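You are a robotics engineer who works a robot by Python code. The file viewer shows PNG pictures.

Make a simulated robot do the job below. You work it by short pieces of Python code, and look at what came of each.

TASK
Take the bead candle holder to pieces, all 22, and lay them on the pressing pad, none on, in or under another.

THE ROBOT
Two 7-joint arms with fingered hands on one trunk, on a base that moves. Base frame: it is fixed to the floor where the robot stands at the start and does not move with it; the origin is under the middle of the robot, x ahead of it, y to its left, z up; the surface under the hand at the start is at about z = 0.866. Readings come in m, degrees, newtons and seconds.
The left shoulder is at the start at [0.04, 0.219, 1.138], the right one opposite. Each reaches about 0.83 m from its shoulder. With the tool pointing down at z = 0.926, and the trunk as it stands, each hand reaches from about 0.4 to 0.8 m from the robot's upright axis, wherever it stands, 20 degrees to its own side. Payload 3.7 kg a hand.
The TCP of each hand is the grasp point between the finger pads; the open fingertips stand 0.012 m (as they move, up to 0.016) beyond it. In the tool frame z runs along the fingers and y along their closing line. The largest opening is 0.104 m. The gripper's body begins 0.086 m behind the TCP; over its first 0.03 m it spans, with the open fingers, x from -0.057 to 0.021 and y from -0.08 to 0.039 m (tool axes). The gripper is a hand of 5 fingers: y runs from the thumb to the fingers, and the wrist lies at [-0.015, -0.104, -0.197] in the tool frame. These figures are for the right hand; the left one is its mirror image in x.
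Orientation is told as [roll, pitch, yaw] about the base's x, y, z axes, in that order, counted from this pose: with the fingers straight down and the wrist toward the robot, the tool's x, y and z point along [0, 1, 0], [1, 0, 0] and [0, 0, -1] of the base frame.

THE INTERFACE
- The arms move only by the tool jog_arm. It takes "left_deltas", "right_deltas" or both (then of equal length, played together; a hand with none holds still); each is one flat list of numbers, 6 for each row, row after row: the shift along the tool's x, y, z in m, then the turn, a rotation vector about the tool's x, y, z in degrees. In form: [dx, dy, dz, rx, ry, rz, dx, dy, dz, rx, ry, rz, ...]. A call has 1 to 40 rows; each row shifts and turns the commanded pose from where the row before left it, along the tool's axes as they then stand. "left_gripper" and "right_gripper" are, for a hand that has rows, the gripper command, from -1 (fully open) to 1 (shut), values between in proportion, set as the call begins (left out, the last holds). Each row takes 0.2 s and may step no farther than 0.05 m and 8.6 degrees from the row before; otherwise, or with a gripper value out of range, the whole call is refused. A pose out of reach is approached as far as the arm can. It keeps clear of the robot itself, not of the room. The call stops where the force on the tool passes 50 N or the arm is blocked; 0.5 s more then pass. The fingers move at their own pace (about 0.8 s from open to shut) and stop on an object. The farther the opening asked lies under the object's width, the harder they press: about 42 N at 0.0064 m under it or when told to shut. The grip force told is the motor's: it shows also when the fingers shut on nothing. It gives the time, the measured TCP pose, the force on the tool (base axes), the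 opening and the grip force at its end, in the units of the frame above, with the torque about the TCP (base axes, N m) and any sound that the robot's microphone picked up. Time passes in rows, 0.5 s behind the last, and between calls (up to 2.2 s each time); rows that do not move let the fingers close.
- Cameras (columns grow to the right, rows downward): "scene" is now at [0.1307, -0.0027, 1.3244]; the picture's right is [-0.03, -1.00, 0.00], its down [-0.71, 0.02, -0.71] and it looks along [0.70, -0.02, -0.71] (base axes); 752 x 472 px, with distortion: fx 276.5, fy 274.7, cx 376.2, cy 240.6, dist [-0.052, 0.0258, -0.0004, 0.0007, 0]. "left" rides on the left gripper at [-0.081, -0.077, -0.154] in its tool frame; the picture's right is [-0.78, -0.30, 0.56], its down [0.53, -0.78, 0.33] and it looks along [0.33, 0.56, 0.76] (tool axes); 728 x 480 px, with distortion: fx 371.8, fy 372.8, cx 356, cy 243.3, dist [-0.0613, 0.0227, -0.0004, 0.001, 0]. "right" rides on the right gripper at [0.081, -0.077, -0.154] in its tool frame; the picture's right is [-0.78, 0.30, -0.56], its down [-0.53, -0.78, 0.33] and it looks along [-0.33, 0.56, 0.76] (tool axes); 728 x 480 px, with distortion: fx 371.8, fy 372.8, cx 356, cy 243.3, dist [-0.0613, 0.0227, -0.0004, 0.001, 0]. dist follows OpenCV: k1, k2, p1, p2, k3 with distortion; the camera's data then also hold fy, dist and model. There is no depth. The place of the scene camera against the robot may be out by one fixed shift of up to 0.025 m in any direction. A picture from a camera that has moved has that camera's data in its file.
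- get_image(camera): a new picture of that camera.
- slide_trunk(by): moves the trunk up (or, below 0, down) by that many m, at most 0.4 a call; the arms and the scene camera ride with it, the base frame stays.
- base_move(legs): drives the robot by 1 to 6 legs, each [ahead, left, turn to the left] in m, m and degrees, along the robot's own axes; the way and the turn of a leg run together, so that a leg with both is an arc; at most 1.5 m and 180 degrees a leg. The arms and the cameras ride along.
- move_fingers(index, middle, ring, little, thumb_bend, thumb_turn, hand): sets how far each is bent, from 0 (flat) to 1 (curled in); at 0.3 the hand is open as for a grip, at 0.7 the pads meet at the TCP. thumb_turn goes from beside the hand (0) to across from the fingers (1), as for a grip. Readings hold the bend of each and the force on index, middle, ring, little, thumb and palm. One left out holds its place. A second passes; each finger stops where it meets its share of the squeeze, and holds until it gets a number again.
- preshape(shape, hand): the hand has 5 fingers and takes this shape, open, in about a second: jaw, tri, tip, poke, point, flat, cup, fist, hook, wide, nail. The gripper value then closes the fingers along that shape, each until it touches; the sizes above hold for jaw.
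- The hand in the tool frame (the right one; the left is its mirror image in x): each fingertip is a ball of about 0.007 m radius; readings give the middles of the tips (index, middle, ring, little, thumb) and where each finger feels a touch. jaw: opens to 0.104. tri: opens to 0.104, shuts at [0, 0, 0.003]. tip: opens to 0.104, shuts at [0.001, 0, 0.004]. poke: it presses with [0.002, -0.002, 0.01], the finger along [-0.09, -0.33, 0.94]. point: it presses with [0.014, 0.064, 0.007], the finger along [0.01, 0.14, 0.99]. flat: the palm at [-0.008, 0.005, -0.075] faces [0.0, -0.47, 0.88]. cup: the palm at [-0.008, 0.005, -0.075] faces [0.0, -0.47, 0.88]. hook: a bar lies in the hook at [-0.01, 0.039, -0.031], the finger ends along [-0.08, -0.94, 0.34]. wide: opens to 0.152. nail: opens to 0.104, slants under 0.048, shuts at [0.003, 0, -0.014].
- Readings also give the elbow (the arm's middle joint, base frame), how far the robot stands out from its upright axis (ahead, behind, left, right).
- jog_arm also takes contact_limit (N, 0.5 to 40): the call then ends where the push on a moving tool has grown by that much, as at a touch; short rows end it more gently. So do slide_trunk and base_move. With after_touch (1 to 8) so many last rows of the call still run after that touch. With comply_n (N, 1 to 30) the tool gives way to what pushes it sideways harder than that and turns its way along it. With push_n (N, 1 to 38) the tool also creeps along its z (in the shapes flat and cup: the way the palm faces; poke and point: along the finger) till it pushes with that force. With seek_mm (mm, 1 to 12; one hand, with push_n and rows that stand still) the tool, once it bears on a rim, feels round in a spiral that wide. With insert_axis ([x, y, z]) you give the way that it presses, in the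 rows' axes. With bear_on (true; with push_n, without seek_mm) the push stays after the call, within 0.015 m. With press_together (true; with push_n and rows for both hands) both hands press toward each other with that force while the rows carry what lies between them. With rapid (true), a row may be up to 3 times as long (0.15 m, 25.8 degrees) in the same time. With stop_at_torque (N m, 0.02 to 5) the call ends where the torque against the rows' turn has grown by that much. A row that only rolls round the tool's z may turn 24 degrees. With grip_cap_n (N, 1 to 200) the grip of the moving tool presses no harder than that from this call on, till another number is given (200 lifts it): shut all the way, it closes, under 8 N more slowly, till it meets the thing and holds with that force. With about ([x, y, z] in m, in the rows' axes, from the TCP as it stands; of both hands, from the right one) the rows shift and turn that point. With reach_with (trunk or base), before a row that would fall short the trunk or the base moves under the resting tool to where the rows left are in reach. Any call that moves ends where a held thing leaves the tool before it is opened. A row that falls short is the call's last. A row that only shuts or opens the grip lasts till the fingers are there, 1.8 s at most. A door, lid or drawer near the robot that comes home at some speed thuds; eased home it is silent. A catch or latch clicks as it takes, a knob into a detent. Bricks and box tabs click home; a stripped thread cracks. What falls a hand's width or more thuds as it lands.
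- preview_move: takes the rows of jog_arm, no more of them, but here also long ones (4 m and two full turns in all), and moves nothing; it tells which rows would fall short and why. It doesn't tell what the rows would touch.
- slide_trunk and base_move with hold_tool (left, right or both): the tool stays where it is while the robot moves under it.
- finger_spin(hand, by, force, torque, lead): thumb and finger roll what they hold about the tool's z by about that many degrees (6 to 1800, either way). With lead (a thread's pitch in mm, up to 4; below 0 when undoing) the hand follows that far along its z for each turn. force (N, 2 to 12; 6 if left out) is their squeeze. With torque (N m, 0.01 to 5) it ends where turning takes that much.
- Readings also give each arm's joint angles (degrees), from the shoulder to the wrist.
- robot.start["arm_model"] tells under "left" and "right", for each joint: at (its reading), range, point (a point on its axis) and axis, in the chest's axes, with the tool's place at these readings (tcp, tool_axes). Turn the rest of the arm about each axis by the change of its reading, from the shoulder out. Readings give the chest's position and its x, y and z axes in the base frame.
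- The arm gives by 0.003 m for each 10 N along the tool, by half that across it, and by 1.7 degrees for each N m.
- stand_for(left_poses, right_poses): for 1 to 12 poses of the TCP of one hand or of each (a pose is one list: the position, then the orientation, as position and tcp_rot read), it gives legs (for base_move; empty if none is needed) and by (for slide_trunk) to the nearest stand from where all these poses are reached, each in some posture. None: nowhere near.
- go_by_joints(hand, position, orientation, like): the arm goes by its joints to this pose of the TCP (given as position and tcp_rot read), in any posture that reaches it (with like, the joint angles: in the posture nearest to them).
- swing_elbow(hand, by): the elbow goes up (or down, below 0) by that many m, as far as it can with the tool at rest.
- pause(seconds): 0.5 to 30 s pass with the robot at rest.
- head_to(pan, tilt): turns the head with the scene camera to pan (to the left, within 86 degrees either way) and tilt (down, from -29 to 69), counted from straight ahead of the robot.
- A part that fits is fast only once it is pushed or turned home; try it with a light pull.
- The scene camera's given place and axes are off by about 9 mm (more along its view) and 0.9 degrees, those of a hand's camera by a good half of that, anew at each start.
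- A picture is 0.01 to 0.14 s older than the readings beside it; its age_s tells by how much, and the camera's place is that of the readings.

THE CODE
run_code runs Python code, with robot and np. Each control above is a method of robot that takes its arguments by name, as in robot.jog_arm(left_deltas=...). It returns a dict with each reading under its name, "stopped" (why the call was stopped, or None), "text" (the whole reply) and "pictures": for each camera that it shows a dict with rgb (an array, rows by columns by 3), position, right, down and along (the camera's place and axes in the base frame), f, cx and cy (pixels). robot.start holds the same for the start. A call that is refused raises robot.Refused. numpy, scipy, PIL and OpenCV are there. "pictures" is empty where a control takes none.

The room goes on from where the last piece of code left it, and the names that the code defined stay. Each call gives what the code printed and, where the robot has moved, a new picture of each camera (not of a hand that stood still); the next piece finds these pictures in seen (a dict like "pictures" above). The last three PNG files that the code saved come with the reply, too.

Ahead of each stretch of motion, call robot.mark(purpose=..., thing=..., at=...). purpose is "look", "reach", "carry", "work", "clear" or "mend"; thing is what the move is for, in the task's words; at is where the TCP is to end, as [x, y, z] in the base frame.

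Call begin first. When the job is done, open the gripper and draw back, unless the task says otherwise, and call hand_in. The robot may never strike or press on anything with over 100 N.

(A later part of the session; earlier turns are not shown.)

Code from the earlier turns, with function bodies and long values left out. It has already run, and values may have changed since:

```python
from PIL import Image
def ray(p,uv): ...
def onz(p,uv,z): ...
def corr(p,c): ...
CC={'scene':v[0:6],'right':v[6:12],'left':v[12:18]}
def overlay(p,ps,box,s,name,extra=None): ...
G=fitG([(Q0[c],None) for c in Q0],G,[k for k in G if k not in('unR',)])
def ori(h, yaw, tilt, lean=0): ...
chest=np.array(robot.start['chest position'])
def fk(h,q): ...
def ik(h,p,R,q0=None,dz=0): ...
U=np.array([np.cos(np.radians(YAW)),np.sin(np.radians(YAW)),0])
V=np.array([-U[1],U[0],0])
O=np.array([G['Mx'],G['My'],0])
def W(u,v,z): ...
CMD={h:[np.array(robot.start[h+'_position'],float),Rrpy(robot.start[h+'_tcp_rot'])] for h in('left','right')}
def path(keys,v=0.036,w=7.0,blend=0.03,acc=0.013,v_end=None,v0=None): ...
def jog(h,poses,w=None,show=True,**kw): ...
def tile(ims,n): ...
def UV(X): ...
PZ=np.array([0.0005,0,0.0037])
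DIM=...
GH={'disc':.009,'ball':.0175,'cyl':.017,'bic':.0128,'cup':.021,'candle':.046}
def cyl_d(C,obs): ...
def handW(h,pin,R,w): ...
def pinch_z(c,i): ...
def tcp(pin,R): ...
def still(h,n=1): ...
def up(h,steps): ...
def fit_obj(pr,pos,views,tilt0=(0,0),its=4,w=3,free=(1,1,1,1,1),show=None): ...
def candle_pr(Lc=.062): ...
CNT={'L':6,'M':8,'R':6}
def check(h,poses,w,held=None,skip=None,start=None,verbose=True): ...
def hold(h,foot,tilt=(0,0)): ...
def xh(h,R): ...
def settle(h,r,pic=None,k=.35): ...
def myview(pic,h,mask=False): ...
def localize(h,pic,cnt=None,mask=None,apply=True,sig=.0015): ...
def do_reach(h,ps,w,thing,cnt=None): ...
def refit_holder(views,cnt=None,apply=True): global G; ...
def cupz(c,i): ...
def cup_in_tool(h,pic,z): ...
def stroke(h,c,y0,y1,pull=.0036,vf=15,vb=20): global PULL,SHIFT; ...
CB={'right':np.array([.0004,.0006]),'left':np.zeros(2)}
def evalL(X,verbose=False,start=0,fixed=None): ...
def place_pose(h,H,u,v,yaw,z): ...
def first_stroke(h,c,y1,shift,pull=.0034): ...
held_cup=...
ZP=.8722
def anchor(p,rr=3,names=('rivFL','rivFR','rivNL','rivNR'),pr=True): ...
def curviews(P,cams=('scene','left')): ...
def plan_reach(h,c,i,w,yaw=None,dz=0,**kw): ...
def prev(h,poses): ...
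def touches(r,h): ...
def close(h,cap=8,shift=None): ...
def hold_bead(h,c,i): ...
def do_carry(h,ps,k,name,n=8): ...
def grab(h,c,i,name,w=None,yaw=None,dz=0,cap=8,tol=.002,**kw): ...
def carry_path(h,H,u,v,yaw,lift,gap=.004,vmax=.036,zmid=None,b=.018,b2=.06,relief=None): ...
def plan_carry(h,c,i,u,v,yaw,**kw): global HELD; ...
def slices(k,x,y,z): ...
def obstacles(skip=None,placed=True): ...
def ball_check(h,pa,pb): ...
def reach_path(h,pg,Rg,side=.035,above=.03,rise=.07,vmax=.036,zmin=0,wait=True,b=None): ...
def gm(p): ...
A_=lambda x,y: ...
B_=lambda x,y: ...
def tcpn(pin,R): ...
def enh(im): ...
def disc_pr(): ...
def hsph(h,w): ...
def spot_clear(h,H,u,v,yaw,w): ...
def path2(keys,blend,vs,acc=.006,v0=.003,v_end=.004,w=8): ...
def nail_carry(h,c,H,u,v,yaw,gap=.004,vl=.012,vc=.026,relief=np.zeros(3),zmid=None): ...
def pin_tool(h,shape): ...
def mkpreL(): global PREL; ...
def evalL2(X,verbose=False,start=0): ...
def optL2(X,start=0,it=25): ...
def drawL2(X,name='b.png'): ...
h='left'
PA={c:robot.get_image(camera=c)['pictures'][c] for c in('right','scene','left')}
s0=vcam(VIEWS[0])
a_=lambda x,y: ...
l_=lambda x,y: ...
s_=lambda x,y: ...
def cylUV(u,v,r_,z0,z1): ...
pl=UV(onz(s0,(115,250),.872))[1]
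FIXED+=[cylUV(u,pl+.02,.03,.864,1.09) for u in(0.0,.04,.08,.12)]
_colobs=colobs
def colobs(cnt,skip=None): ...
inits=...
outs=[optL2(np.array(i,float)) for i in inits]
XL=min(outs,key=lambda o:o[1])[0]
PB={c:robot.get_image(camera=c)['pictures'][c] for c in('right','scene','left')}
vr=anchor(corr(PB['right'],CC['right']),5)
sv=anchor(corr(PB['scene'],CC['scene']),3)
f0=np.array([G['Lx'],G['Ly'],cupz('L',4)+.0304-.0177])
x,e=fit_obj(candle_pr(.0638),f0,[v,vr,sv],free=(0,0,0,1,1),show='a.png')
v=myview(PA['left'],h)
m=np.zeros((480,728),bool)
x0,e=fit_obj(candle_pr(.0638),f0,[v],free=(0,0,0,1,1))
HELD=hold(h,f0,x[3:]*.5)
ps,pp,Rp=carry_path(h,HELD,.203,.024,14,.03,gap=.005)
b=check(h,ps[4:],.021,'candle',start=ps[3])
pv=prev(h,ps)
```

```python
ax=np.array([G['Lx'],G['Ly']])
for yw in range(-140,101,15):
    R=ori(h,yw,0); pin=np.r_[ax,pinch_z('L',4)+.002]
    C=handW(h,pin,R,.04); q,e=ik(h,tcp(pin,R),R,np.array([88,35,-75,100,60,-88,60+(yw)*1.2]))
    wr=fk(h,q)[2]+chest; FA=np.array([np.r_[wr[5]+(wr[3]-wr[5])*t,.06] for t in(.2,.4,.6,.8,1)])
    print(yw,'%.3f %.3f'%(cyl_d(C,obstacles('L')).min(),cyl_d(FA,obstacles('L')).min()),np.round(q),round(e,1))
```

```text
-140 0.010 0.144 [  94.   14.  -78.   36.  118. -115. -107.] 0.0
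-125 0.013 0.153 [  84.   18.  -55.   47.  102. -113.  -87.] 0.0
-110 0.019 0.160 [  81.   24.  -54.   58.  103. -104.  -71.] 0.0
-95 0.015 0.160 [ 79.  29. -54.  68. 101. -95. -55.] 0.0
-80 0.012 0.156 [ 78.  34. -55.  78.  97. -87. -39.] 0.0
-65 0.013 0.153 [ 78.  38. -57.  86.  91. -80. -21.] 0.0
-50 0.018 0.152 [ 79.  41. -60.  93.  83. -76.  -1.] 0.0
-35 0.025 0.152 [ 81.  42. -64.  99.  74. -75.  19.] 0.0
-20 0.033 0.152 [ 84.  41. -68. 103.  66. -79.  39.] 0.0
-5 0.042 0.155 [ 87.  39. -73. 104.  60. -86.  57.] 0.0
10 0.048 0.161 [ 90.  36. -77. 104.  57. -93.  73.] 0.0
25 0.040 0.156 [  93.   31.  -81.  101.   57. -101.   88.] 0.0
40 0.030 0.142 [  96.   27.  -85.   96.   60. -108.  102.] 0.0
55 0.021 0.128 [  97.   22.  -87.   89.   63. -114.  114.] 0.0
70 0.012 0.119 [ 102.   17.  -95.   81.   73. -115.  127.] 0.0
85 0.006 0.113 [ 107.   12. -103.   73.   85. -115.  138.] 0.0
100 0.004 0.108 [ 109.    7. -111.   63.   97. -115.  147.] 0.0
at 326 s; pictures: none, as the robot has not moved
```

```python
Rg=ori(h,-118,0); zt=cupz('L',4)+.0007+GH['cup']+PZ[2]
pg=np.array([G['Lx'],G['Ly'],zt]); p0,R_=CMD[h]
mid=W(.07,.075,zt+.065)
ps=still(h,1)+path([CMD[h],(p0+[0,0,.05],R_),(np.r_[p0[:2]-.02*U[:2],zt+.05],ori(h,-5,22)),(pg+[0,0,.06],ori(h,-105,3)),(pg,Rg)],blend=[.02,.05,.03],v=.036,acc=.011,w=8.4,v0=.005)
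b=check(h,ps,.045); b2=check(h,ps[4:-3],.045,start=ps[3]); pv=prev(h,ps)
if min(b)>0 and min(b2)>.008 and 'every row' in pv['text']:
    r,pic=do_reach(h,ps,.045,'left cup')
    cc,e=cup_in_tool(h,pic,cupz('L',4)+.0007); print(cc[:2],e)
```

```text
clearance hand 0.005@0 forearm 0.040@0 base 0.106@22 held 1.000@0 rows 23
clearance hand 0.028@0 forearm 0.076@0 base 0.134@0 held 1.000@0 rows 16
23 rows: every row is in reach
left 
t 331.6 stop None | p [0.5367 0.135  1.0128] rot [-0.2, -0.1, -117.7] dcmd [-1.7  1.2  0.3] [0.01 0.22 0.3 ] 
   F [0.5, 0.2, -0.6] T [0.0, 0.01, 0.0] w 0.0452 gf 0.0 ff [0.0, 0.0, 0.1, 0.0, 0.1, 0.0] 
   tips [-0.0001  0.029   0.0038] [ 0.0004 -0.0294  0.0025] q [83.7, 22.3, -56.6, 54.1, 105.1, -107.7, -78.6]
   >> left joints allow a turn about the tool's z of: [20.0, -250.0]
pose err [-2.1  1.1  0.6]
localize [-0.5  0.5 -0.3] n 186 med 0.24
off target [-1.3  0.9 -0.1]
[ 0.001  -0.0003] 1.010928995224309
at 332 s; pictures: scene, left, a.png
```

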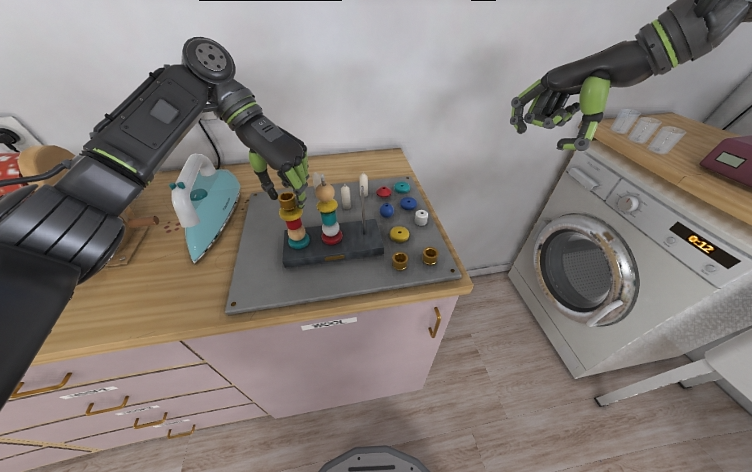

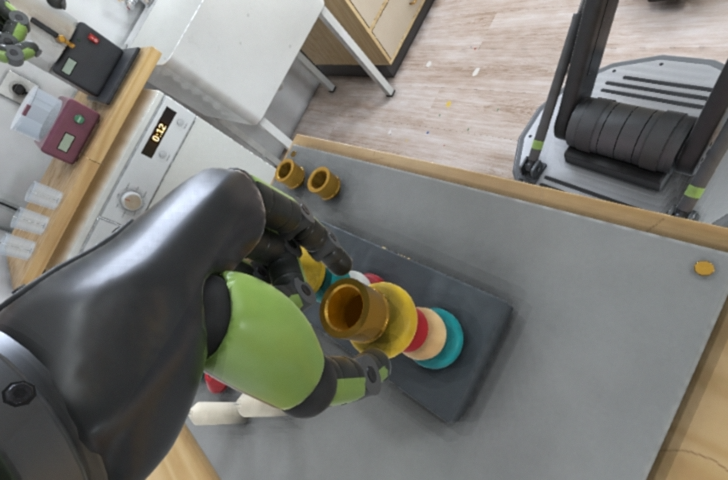

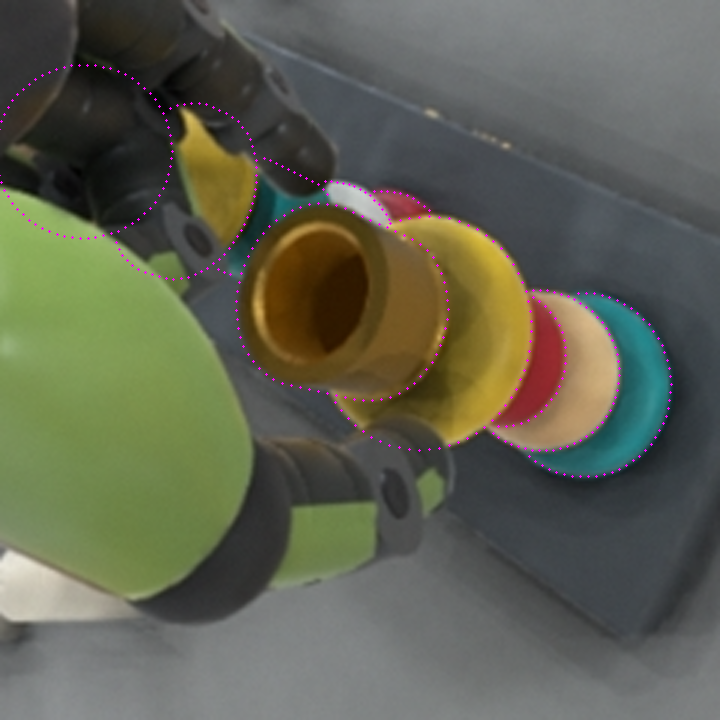

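```python
sh=CMD[h][1]@np.r_[cc[:2],0]; sh[2]=0
robot.mark(purpose='work',thing='left cup',at=list(CMD[h][0]+[0,0,.005]))
r=first_stroke(h,'L',60,sh,pull=.003)
pic=robot.get_image(camera=h)['pictures'][h]; print(cup_in_tool(h,pic,CMD[h][0][2]-.002-GH['cup']-PZ[2]))
if not r['stopped'] and r[h+'_mean force'][2]<-2.0: r,pic=stroke(h,'L',-118,60,pull=.003)
```

```text
t 336.5 stop None | p [0.5372 0.1346 1.0153] rot [0.0, -0.3, 60.3] dcmd [-1.   0.1 -0.7] [ 0.26 -0.15  0.3 ] 
   F [-1.7, 1.9, -3.6] T [0.0, 0.01, -0.03] w 0.0245 gf 10.2 ff [9.7, 0.0, 0.0, 0.0, 7.6, 0.0] 
   tips [0.0003 0.0177 0.0034] [-0.0014 -0.0212  0.0016] q [99.8, 20.7, -89.4, 87.7, 66.9, -115.4, 119.1]
   >> left_touch: [[-0.0008, 0.0138, 0.004], -, -, -, [-0.0003, -0.0168, 0.0024]]
   >> left joints allow a turn about the tool's z of: [200.0, -70.0]
[-0.98, 1.93, -3.28]
(array([ 0.0006, -0.0005,  0.0267]), np.float64(1.1061921503641252))
t 344.4 turned 356 stop None ez 0.9 cup xy [0.8 0.2] F0 [0.34, 0.26, 0.13] F [-2.13, -0.3, -3.97] Tz -0.07 w 0.0229 p [0.5388, 0.1347, 1.0138] []
at 344 s; pictures: scene, left
```

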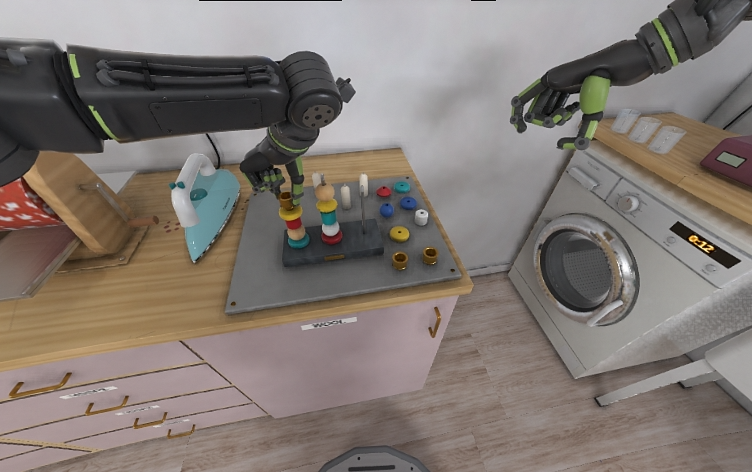

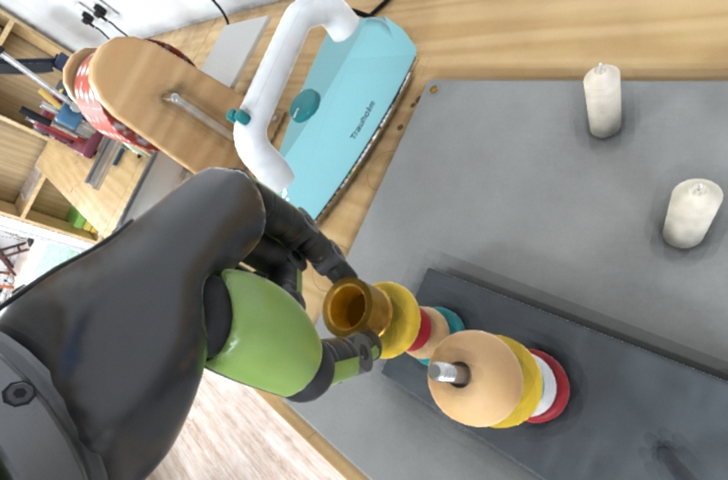

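```python
SHIFT=np.array([-.0004,0.]); CB['left']=np.array([.0007,-.0002])
for n in range(6):
    r,pic=stroke(h,'L',-118,60,pull=.003)
    if r['stopped'] or r[h+'_mean force'][2]>-2.0: break
```

```text
t 352.4 turned 534 stop None ez 0.8 cup xy [-1.1 -1. ] F0 [0.4, 0.42, 0.05] F [-2.12, 1.37, -2.96] Tz -0.02 w 0.0231 p [0.5389, 0.1337, 1.0152] []
t 360.4 turned 712 stop None ez -0.1 cup xy [-0.3 -0.3] F0 [-0.05, 0.02, 0.28] F [1.29, 2.5, -3.02] Tz -0.04 w 0.023 p [0.5389, 0.1343, 1.0148] []
t 368.6 turned 890 stop None ez 0.1 cup xy [-1.1 -1. ] F0 [-0.05, -0.11, 0.06] F [-0.14, 2.11, -3.52] Tz -0.01 w 0.0225 p [0.5381, 0.1343, 1.0148] []
t 376.6 turned 1068 stop None ez -0.3 cup xy [-1.4 -1. ] F0 [-0.39, -0.52, 0.02] F [-1.14, 2.72, -4.39] Tz -0.03 w 0.0232 p [0.5392, 0.1356, 1.017] []
t 384.8 turned 1246 stop None ez 1.2 cup xy [ 0.  -0.4] F0 [-0.55, -0.56, 0.12] F [1.03, 2.0, -0.78] Tz 0.01 w 0.0226 p [0.5376, 0.1343, 1.0197] []
at 385 s; pictures: scene, left
```

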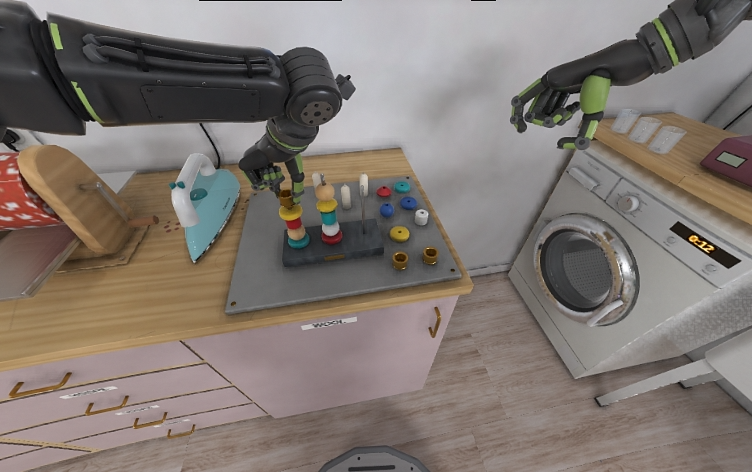

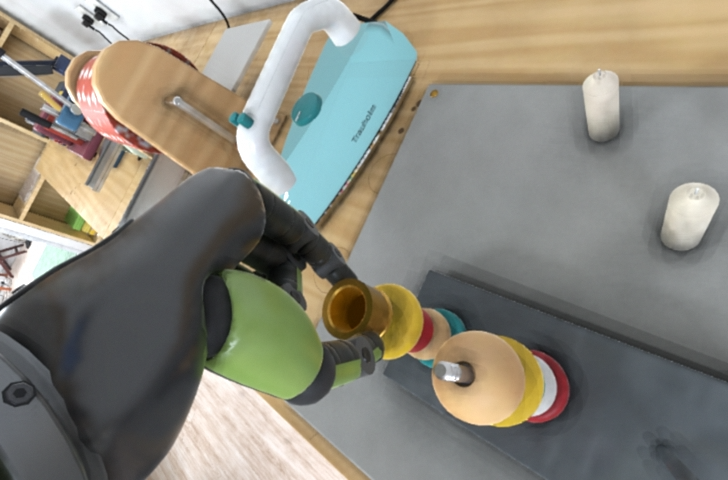

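```python
robot.mark(purpose='carry',thing='left cup',at=list(W(.19,.077,ZP+.025)))
e=np.array([.0004,.0008,0])
r=jog(h,[(p+e,R) for p,R in up(h,[.004,.005,.005,.003])],contact_limit=4)
if not r['stopped']:
    pic=robot.get_image(camera=h)['pictures'][h]; settle(h,r,pic); CNT['L']=4
    mk=np.zeros((480,728),bool); mk[265:350,310:400]=True; localize(h,pic,mask=mk)
    HELD=held_cup(h,pic)
    pp,Rp=place_pose(h,HELD,.19,.077,8,ZP+.005)
    ps=path([CMD[h],(np.r_[pp[:2],CMD[h][0][2]-.02],Rp),(pp,Rp)],blend=.06,v=.036,acc=.01,w=8)
    b=check(h,ps,.031,'cup'); pv=prev(h,ps)
    if min(b)>.008 and 'every row' in pv['text']: r=do_carry(h,ps,'cup','left cup',9)
```

```text
t 386.4 stop None | p [0.5372 0.1346 1.0369] rot [-0.1, -0.1, 59.5] dcmd [-1.  -0.7 -0.6] [ 0.04 -0.14 -0.5 ] 
   F [0.3, 0.8, -0.7] T [0.01, 0.01, 0.04] w 0.0229 gf 10.1 ff [8.9, 0.0, 0.1, 0.0, 8.9, 0.0] 
   tips [-0.0003  0.0177  0.0037] [-0.001  -0.021   0.0027] q [117.5, 18.2, -110.8, 87.1, 85.3, -100.4, 121.1]
   >> left_touch: [[0.0005, 0.0128, 0.0039], -, -, -, [-0.0007, -0.016, 0.0032]]
   >> left joints allow a turn about the tool's z of: [200.0, -70.0]
pose err [-1.4 -1.3  0.3]
localize [ 0.7 -2.  -0.8] n 280 med 0.27
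held cup [-0.0014  0.0005 -0.0035] [-3.9089  0.2797] 0.8910927169792242
clearance hand 0.024@2 forearm 0.050@13 base 0.096@13 held 0.016@2 rows 14
14 rows: every row is in reach
left 
t 389.9 stop None | p [0.7248 0.1706 0.9   ] rot [1.0, -1.7, 7.6] dcmd [-0.3  2.5 -1.4] [ 0.13  0.08 -0.38] 
   F [-0.6, -0.9, -0.8] T [-0.01, -0.02, 0.01] w 0.0228 gf 9.9 ff [9.2, 0.0, 0.0, 0.0, 9.2, 0.0] 
   tips [-0.0003  0.0177  0.0037] [-0.001  -0.021   0.0027] q [93.7, 16.2, -110.2, 47.3, 76.2, -50.0, 49.7]
   >> left_touch: [[0.0008, 0.0135, 0.0039], -, -, -, [-0.0004, -0.0155, 0.0022]]
   >> left joints allow a turn about the tool's z of: [40.0, -40.0]
pose err [-0.3  2.5 -1.4]
setdown: stopped in row 4  foot [0.7266 0.1694 0.8738] F [0.7, -0.7, 0.4] w 0.0232 []
at 391 s; pictures: scene, left, a.png
```

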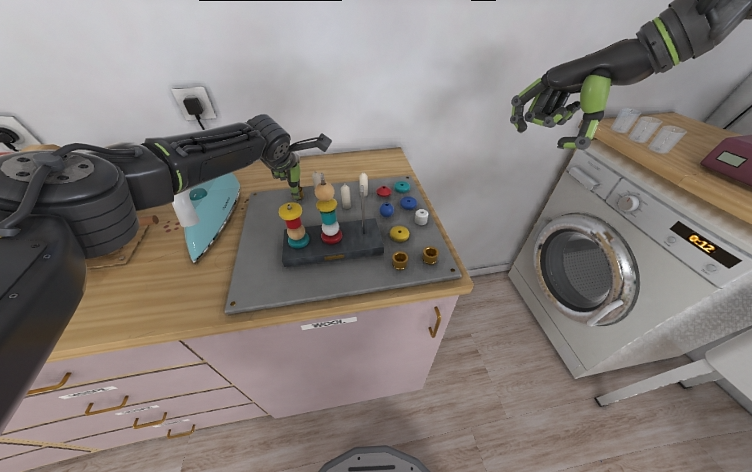

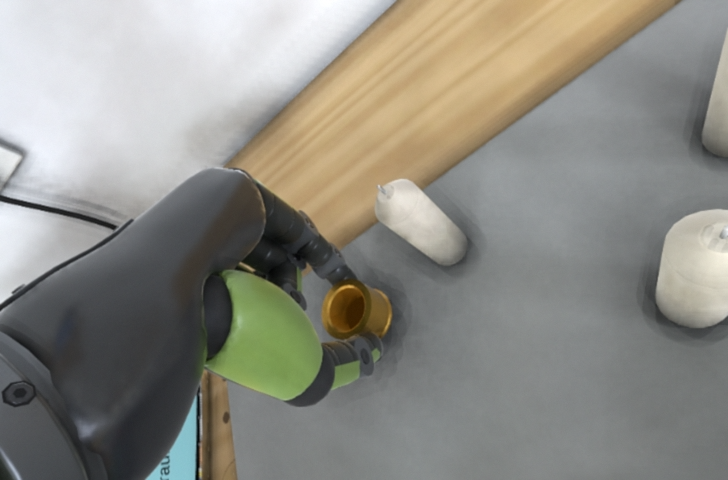

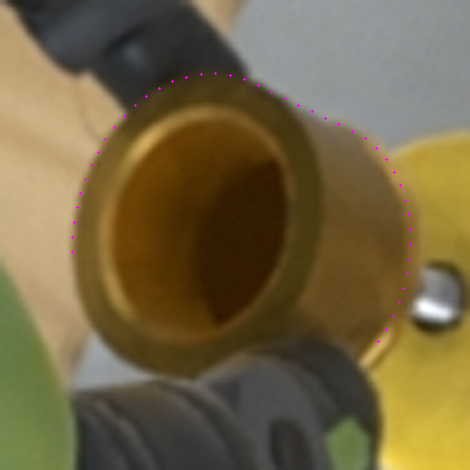

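```python
PK={c:robot.get_image(camera=c)['pictures'][c] for c in('right','scene')}
vs=curviews(PK,('scene','right')); refit_holder(vs,apply=True)
r=grab(h,'L',3,'yellow disc bead (left rod)',w=.06,yaw=20,dz=-.002,zmin=1.02,above=.035,tol=.0017)
```

```text
anchor 4 [ 0.1 -0.   0.4] [-0.    0.01 -0.02] res [-0.1  0.1  0.  -0.   0.1 -0.1 -0.   0.1]
anchor 3 [ 0.2  0.8 -0.6] [ 0.06  0.05 -0.03] res [-0.1 -0.2  0.1  0.  -0.   0.2]
holder moved mm,mm,deg [ 0.15  1.04 -0.24]
clearance hand 0.006@14 forearm 0.047@0 base 0.078@14 held 1.000@0 rows 15
clearance hand 0.020@7 forearm 0.087@0 base 0.105@0 held 1.000@0 rows 8
15 rows: every row is in reach
left 
t 395.6 stop None | p [0.5369 0.1369 0.9829] rot [-30.1, -0.1, 20.2] dcmd [-1.5  0.7 -0.6] [-0.06 -0.13  0.2 ] 
   F [0.1, 0.1, -0.1] T [-0.03, 0.0, 0.02] w 0.0613 gf 0.1 ff [0.0, 0.0, 0.0, 0.1, 0.0, 0.0] 
   tips [0.     0.0368 0.0035] [-0.0005 -0.0377  0.0033] q [104.1, 51.5, -105.2, 116.0, 54.5, -56.3, 109.1]
   >> left joints allow a turn about the tool's z of: [50.0, -140.0]
pose err [-2.1 -0.4 -0.4]
localize [-0.8  1.1 -1. ] n 266 med 0.26
off target [-1.5  0.9 -1.2]
t 396.7 stop None | p [0.5382 0.135  0.9837] rot [-30.1, -0.1, 20.2] dcmd [-0.2 -1.2  0.2] [-0.06 -0.13  0.2 ] 
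   F [-0.7, 0.3, 0.9] T [0.05, 0.0, 0.01] w 0.0391 gf 3.3 ff [1.2, 0.0, 0.1, 0.1, 1.3, 0.0] 
   tips [0.0002 0.0253 0.004 ] [-0.0006 -0.0289  0.0035] q [104.1, 51.2, -105.1, 115.5, 54.8, -56.2, 108.8]
   >> left_touch: [[0.0008, 0.0196, 0.0041], -, -, -, [-0.0011, -0.0226, 0.0038]]
   >> left joints allow a turn about the tool's z of: [40.0, -140.0]
   touch 0 [18.9  5.4 -4. ] from tip [-5.5 -1.5 -0.4]
   touch 4 [-20.3 -10.4  -2.7] from tip [ 6.1  1.6 -0. ]
at 397 s; pictures: scene, left, a.png
```

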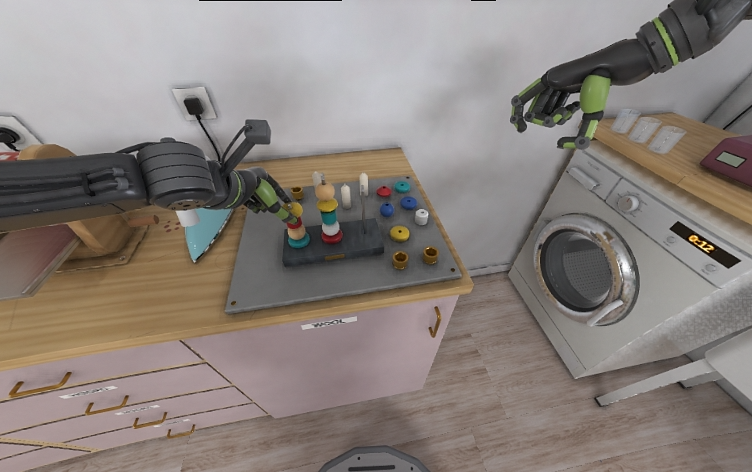

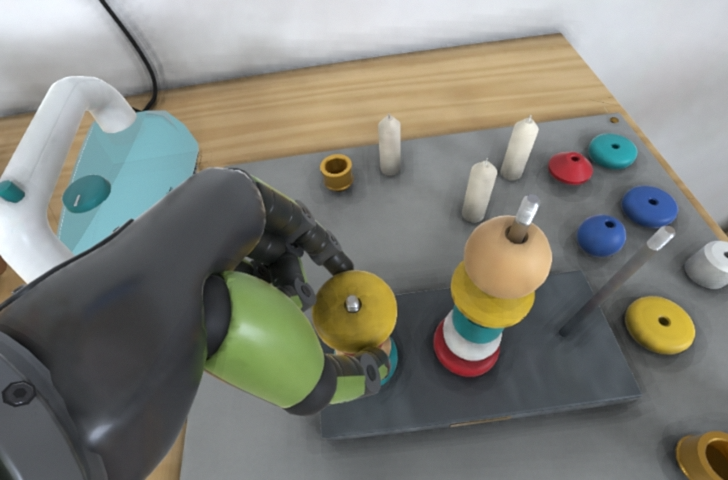

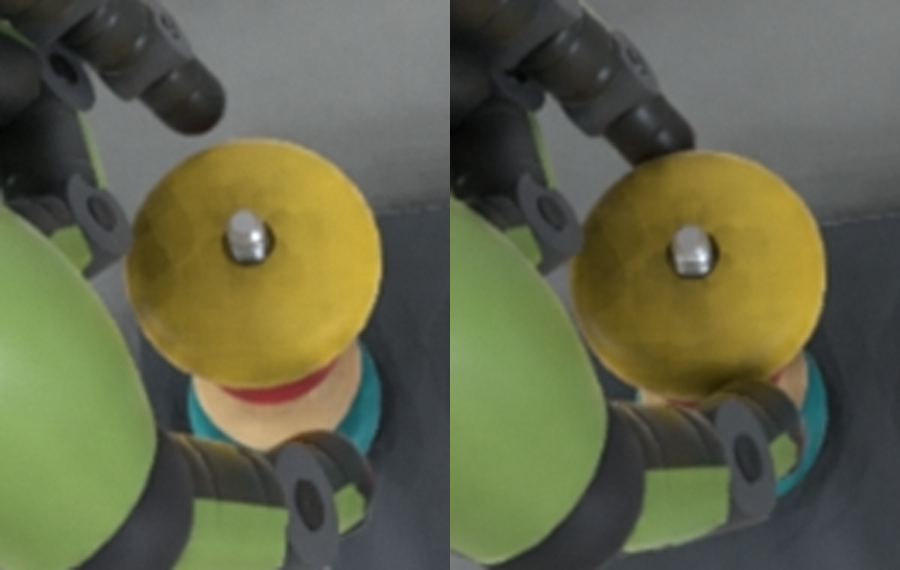

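```python
ps,ok=plan_carry(h,'L',3,.146,.153,62,gap=.006); print(ok)
if ok: r=do_carry(h,still(h,1)+ps,'disc','yellow disc bead (left rod)')
```

```text
relief [0. 0.] first row off the axis: foot over rod top by 0.026 (row before: 0.012)
clearance hand 0.009@0 forearm 0.166@3 base 0.078@0 held 1.000@0 rows 4
clearance hand 0.019@0 forearm 0.064@9 base 0.052@9 held 0.019@0 rows 10
14 rows: every row is in reach
left 
True
t 400.2 stop None | p [0.6701 0.2374 0.8872] rot [-30.1, 0.2, 61.8] dcmd [ 0.1 -0.6 -1.5] [-0.22  0.01 -0.2 ] 
   F [0.1, 0.4, -0.3] T [-0.02, -0.03, -0.02] w 0.0386 gf 7.8 ff [6.9, 0.0, 0.0, 0.0, 6.9, 0.0] 
   tips [-0.0007  0.0249  0.0038] [-0.0001 -0.0283  0.003 ] q [92.6, 34.7, -110.2, 81.7, 45.6, -66.1, 137.0]
   >> left_touch: [[0.0016, 0.021, 0.0035], -, -, -, [-0.0015, -0.0225, 0.0038]]
   >> left joints allow a turn about the tool's z of: [160.0, -80.0]
pose err [ 0.1 -0.6 -1.5]
setdown: stopped in row 5  foot [0.6712 0.2363 0.874 ] F [-0.6, -0.9, 0.3] w 0.0386 []
at 402 s; pictures: scene, left
```

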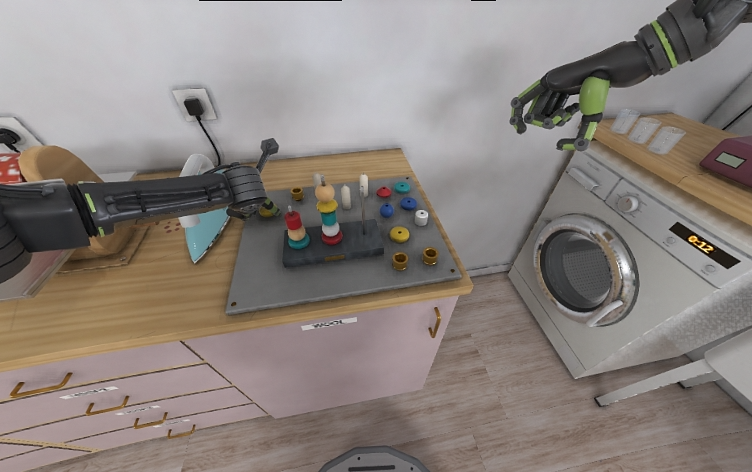

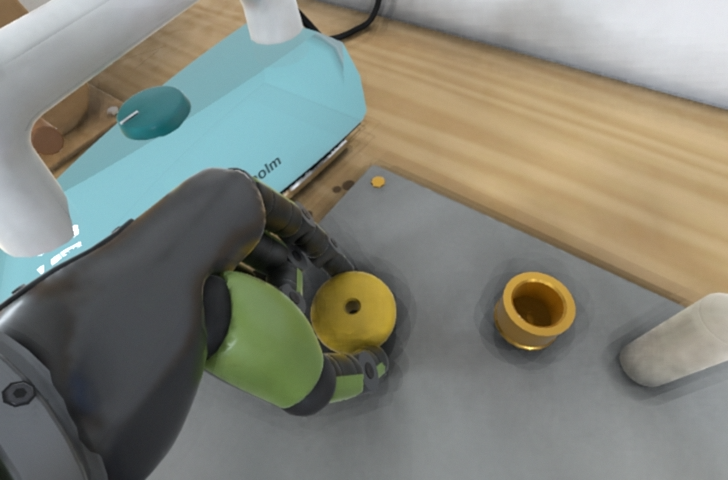

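```python
r=grab(h,'L',2,'red cylinder bead',w=.054,yaw=38,dz=-.001,rise=.085,above=.035,tol=.002)
```

```text
clearance hand 0.003@12 forearm 0.063@0 base 0.048@0 held 1.000@0 rows 13
clearance hand 0.009@4 forearm 0.088@0 base 0.073@0 held 1.000@0 rows 6
13 rows: every row is in reach
left 
t 405.2 stop None | p [0.5386 0.1346 0.9628] rot [-29.7, -0.2, 38.7] dcmd [ 0.6 -1.4 -0.3] [0.36 0.03 0.7 ] 
   F [0.5, 0.3, 0.5] T [0.02, -0.01, 0.02] w 0.0545 gf 0.1 ff [0.0, 0.0, 0.0, 0.0, 0.0, 0.0] 
   tips [0.0004 0.0339 0.0037] [-0.0001 -0.0359  0.0027] q [102.6, 43.6, -107.0, 117.7, 46.7, -73.1, 133.4]
   >> left joints allow a turn about the tool's z of: [360.0, -70.0]
pose err [ 0.8 -2.1  0.5]
localize [0.7 0.5 1. ] n 260 med 0.50
off target [ 1.  -0.2  1.1]
t 406.9 stop None | p [0.5389 0.1347 0.9629] rot [-29.7, -0.2, 38.7] dcmd [-0.  -1.1 -1.4] [0.36 0.03 0.7 ] 
   F [0.6, 0.9, -0.1] T [-0.01, 0.0, 0.0] w 0.0247 gf 7.3 ff [5.8, 0.0, 0.0, 0.1, 5.2, 0.0] 
   tips [0.0001 0.0171 0.0042] [-0.0009 -0.022   0.0031] q [102.6, 43.6, -107.0, 117.6, 46.7, -73.1, 133.4]
   >> left_touch: [[-0.0016, 0.0128, 0.0043], -, -, -, [-0.0001, -0.0156, 0.002]]
   >> left joints allow a turn about the tool's z of: [360.0, -70.0]
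   touch 0 [12.3  5.1 -2.9] from tip [-2.5 -3.8  0.8]
   touch 4 [-11.6 -10.5  -1.7] from tip [4.3 4.9 0.6]
at 407 s; pictures: scene, left, a.png
```

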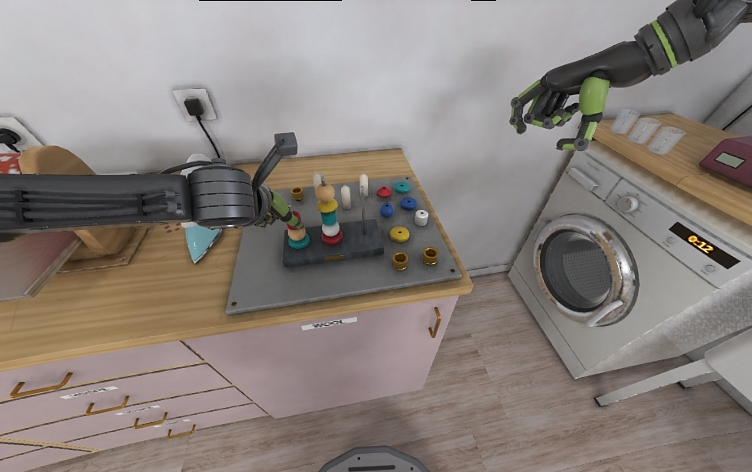

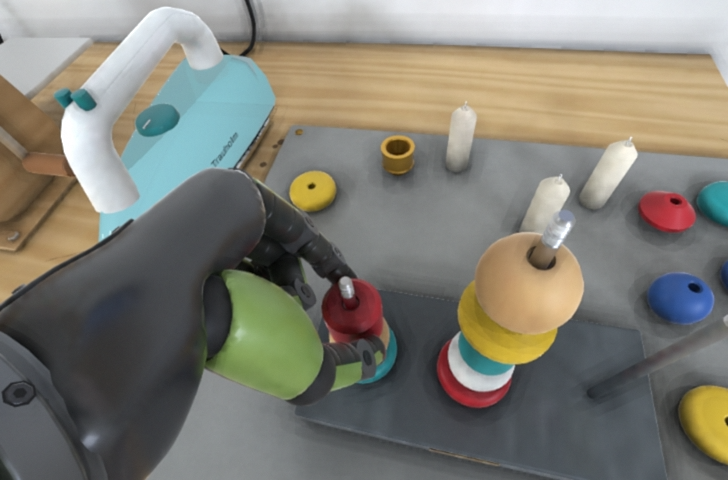

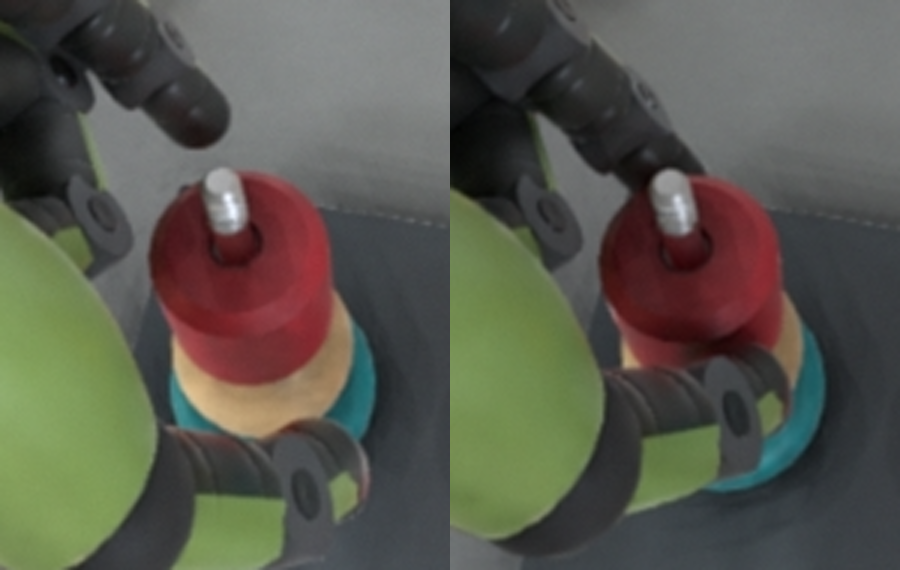

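```python
ps,ok=plan_carry(h,'L',2,.200,.127,40); print(ok, ps[-1][0], W(.2,.127,ZP))
print(DIM,GH)
P={c:robot.get_image(camera=c)['pictures'][c] for c in ('scene','right','left')}
Image.fromarray(P['scene']['rgb']).resize((1504,944)).save('a.png')
Image.fromarray(P['right']['rgb']).resize((1456,960)).save('b.png')
Image.fromarray(P['left']['rgb']).resize((1456,960)).save('c.png')
```

```text
relief [0. 0.] first row off the axis: foot over rod top by 0.026 (row before: 0.006)
clearance hand 0.009@0 forearm 0.157@0 base 0.059@0 held 1.000@0 rows 5
clearance hand 0.015@9 forearm 0.072@10 base 0.097@10 held 0.020@8 rows 11
16 rows: every row is in reach
left 
True [0.7285 0.2204 0.8968] [0.7284 0.2195 0.8722]
{'disc': (0.0223, 0.014), 'ball': (0.018, 0.0345), 'cyl': (0.0148, 0.0295), 'bic': (0.0202, 0.0255), 'cup': (0.0153, 0.0305), 'candle': (0.0105, 0.069)} {'disc': 0.009, 'ball': 0.0175, 'cyl': 0.017, 'bic': 0.0128, 'cup': 0.021, 'candle': 0.045}
at 407 s; pictures: scene, a.png, b.png, c.png
```

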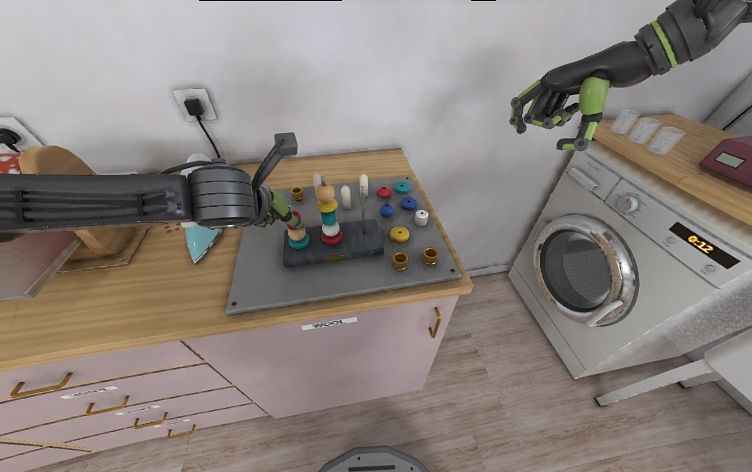

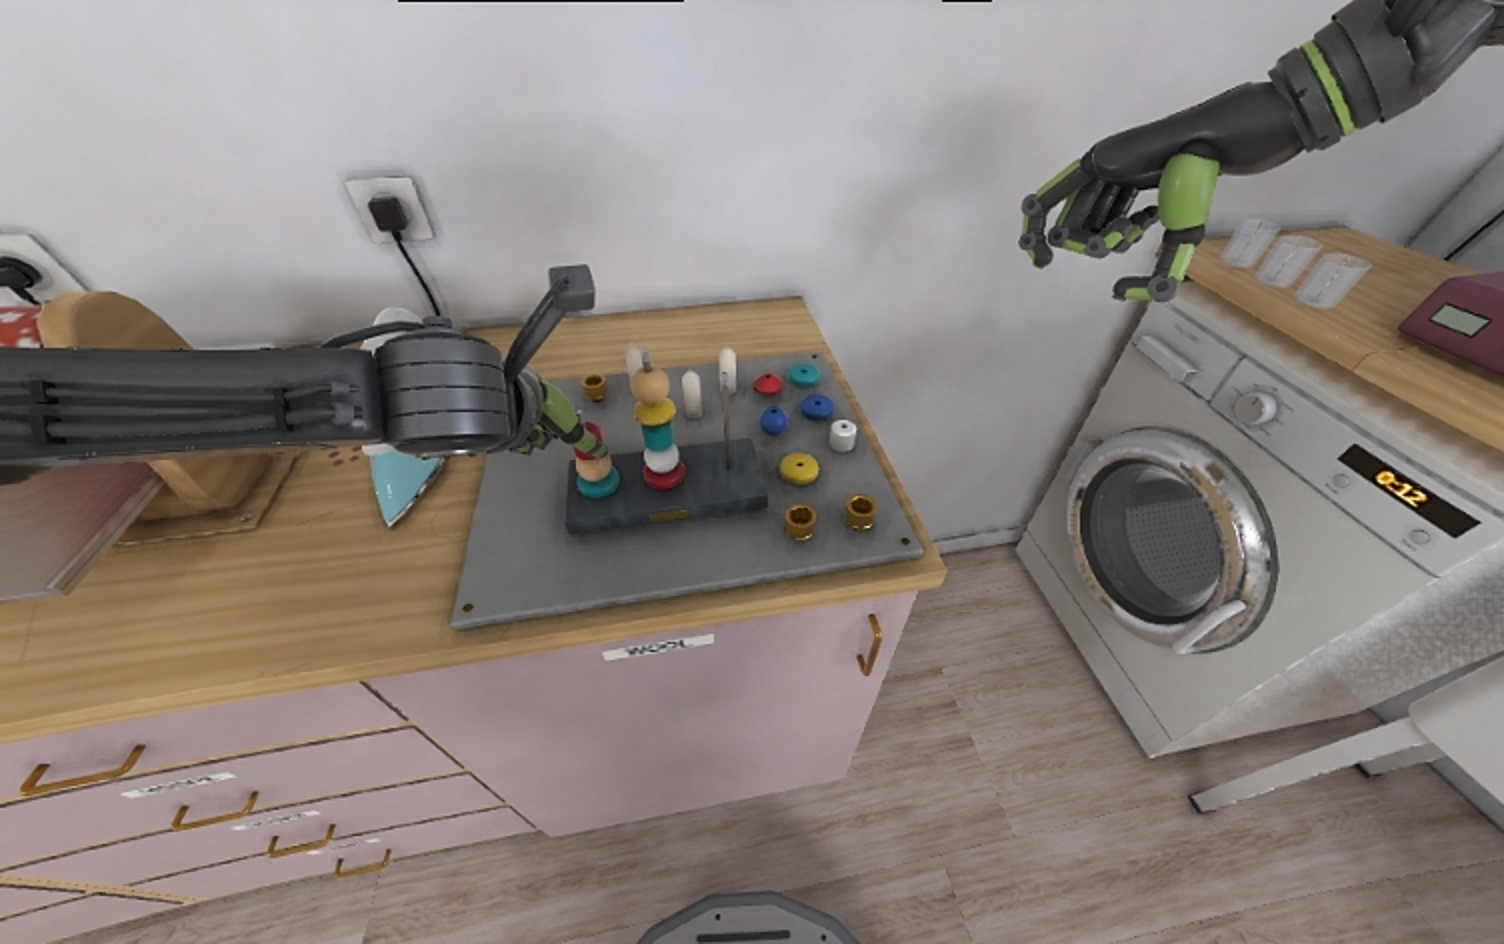

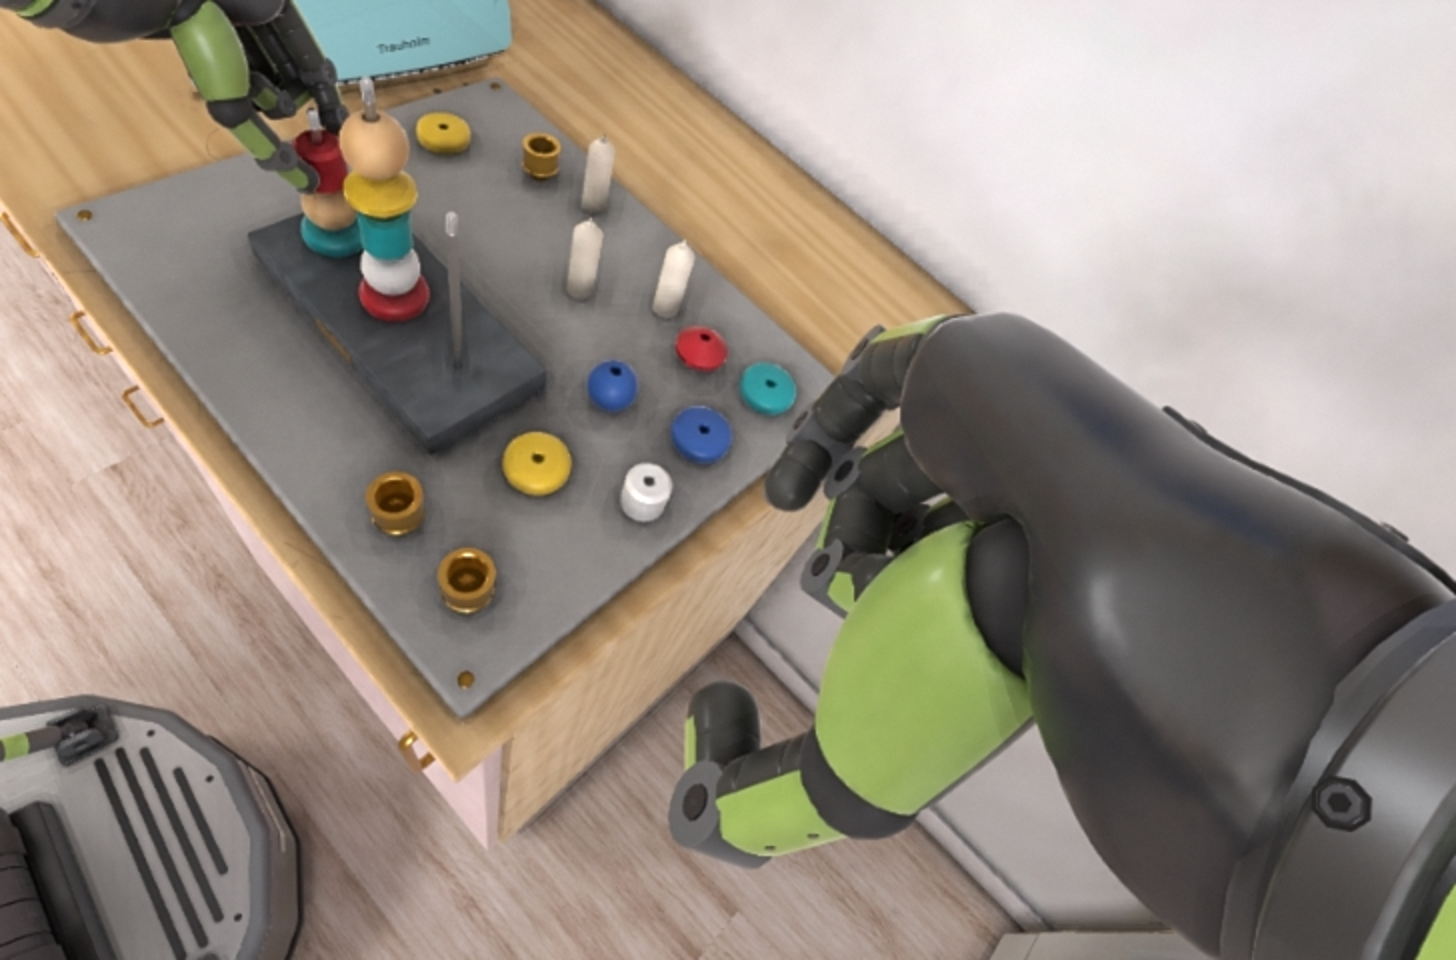

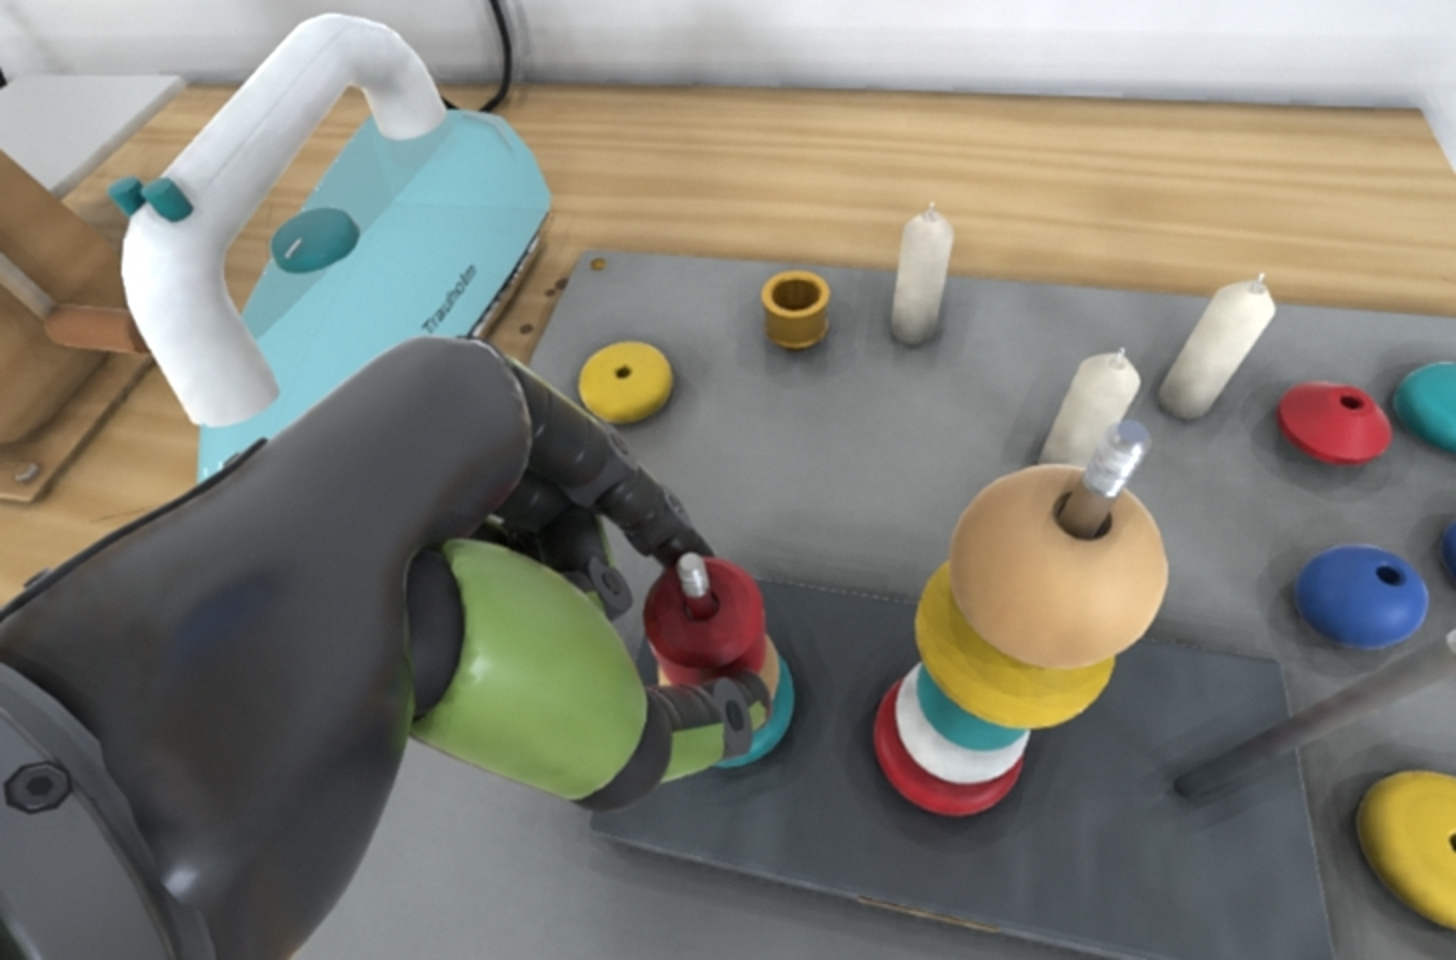

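```python
r=do_carry(h,ps,'cyl','red cylinder bead')
print(r['left_joints'] if 'left_joints' in r else [k for k in r.keys()])
```

```text
t 410.6 stop None | p [0.7292 0.2193 0.8971] rot [-29.9, -0.4, 40.2] dcmd [ 0.7 -1.1  0.3] [ 0.33 -0.24  0.2 ] 
   F [0.3, 0.2, 0.2] T [-0.02, 0.04, -0.02] w 0.024 gf 8.4 ff [7.4, 0.1, 0.0, 0.1, 7.3, 0.1] 
   tips [0.0001 0.0171 0.0042] [-0.0009 -0.022   0.0031] q [90.4, 31.7, -106.8, 64.2, 56.7, -43.4, 104.2]
   >> left_touch: [[0.0004, 0.0135, 0.0038], -, -, -, [0.0001, -0.0163, 0.0032]]
   >> left joints allow a turn about the tool's z of: [40.0, -50.0]
pose err [ 0.7 -1.1  0.3]
setdown: stopped in row 4  foot [0.7271 0.2206 0.8715] F [-0.3, 0.0, 1.3] w 0.024 []
['stopped', 'text', 'clock', 'left_position', 'left_tcp_rot', 'left_force', 'left_torque', 'left_width', 'left_gripper_force', 'left_shape', 'left_bend', 'left_finger forces', 'left_fingertips', 'left_touch', 'left_joint angles', 'left_elbow', 'right_position', 'right_tcp_rot', 'right_force', 'right_torque', 'right_width', 'right_gripper_force', 'right_shape', 'right_bend', 'right_finger forces', 'right_fingertips', 'right_joint angles', 'right_elbow', "left joints allow a turn about the tool's z of", 'trunk travel left (down, up)', 'robot x, y, heading', 'stands out', 'chest position', 'chest axes', 'head pan, tilt', 'stopped in row 4 (left hand)', 'pictures']
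at 412 s; pictures: scene, left
```

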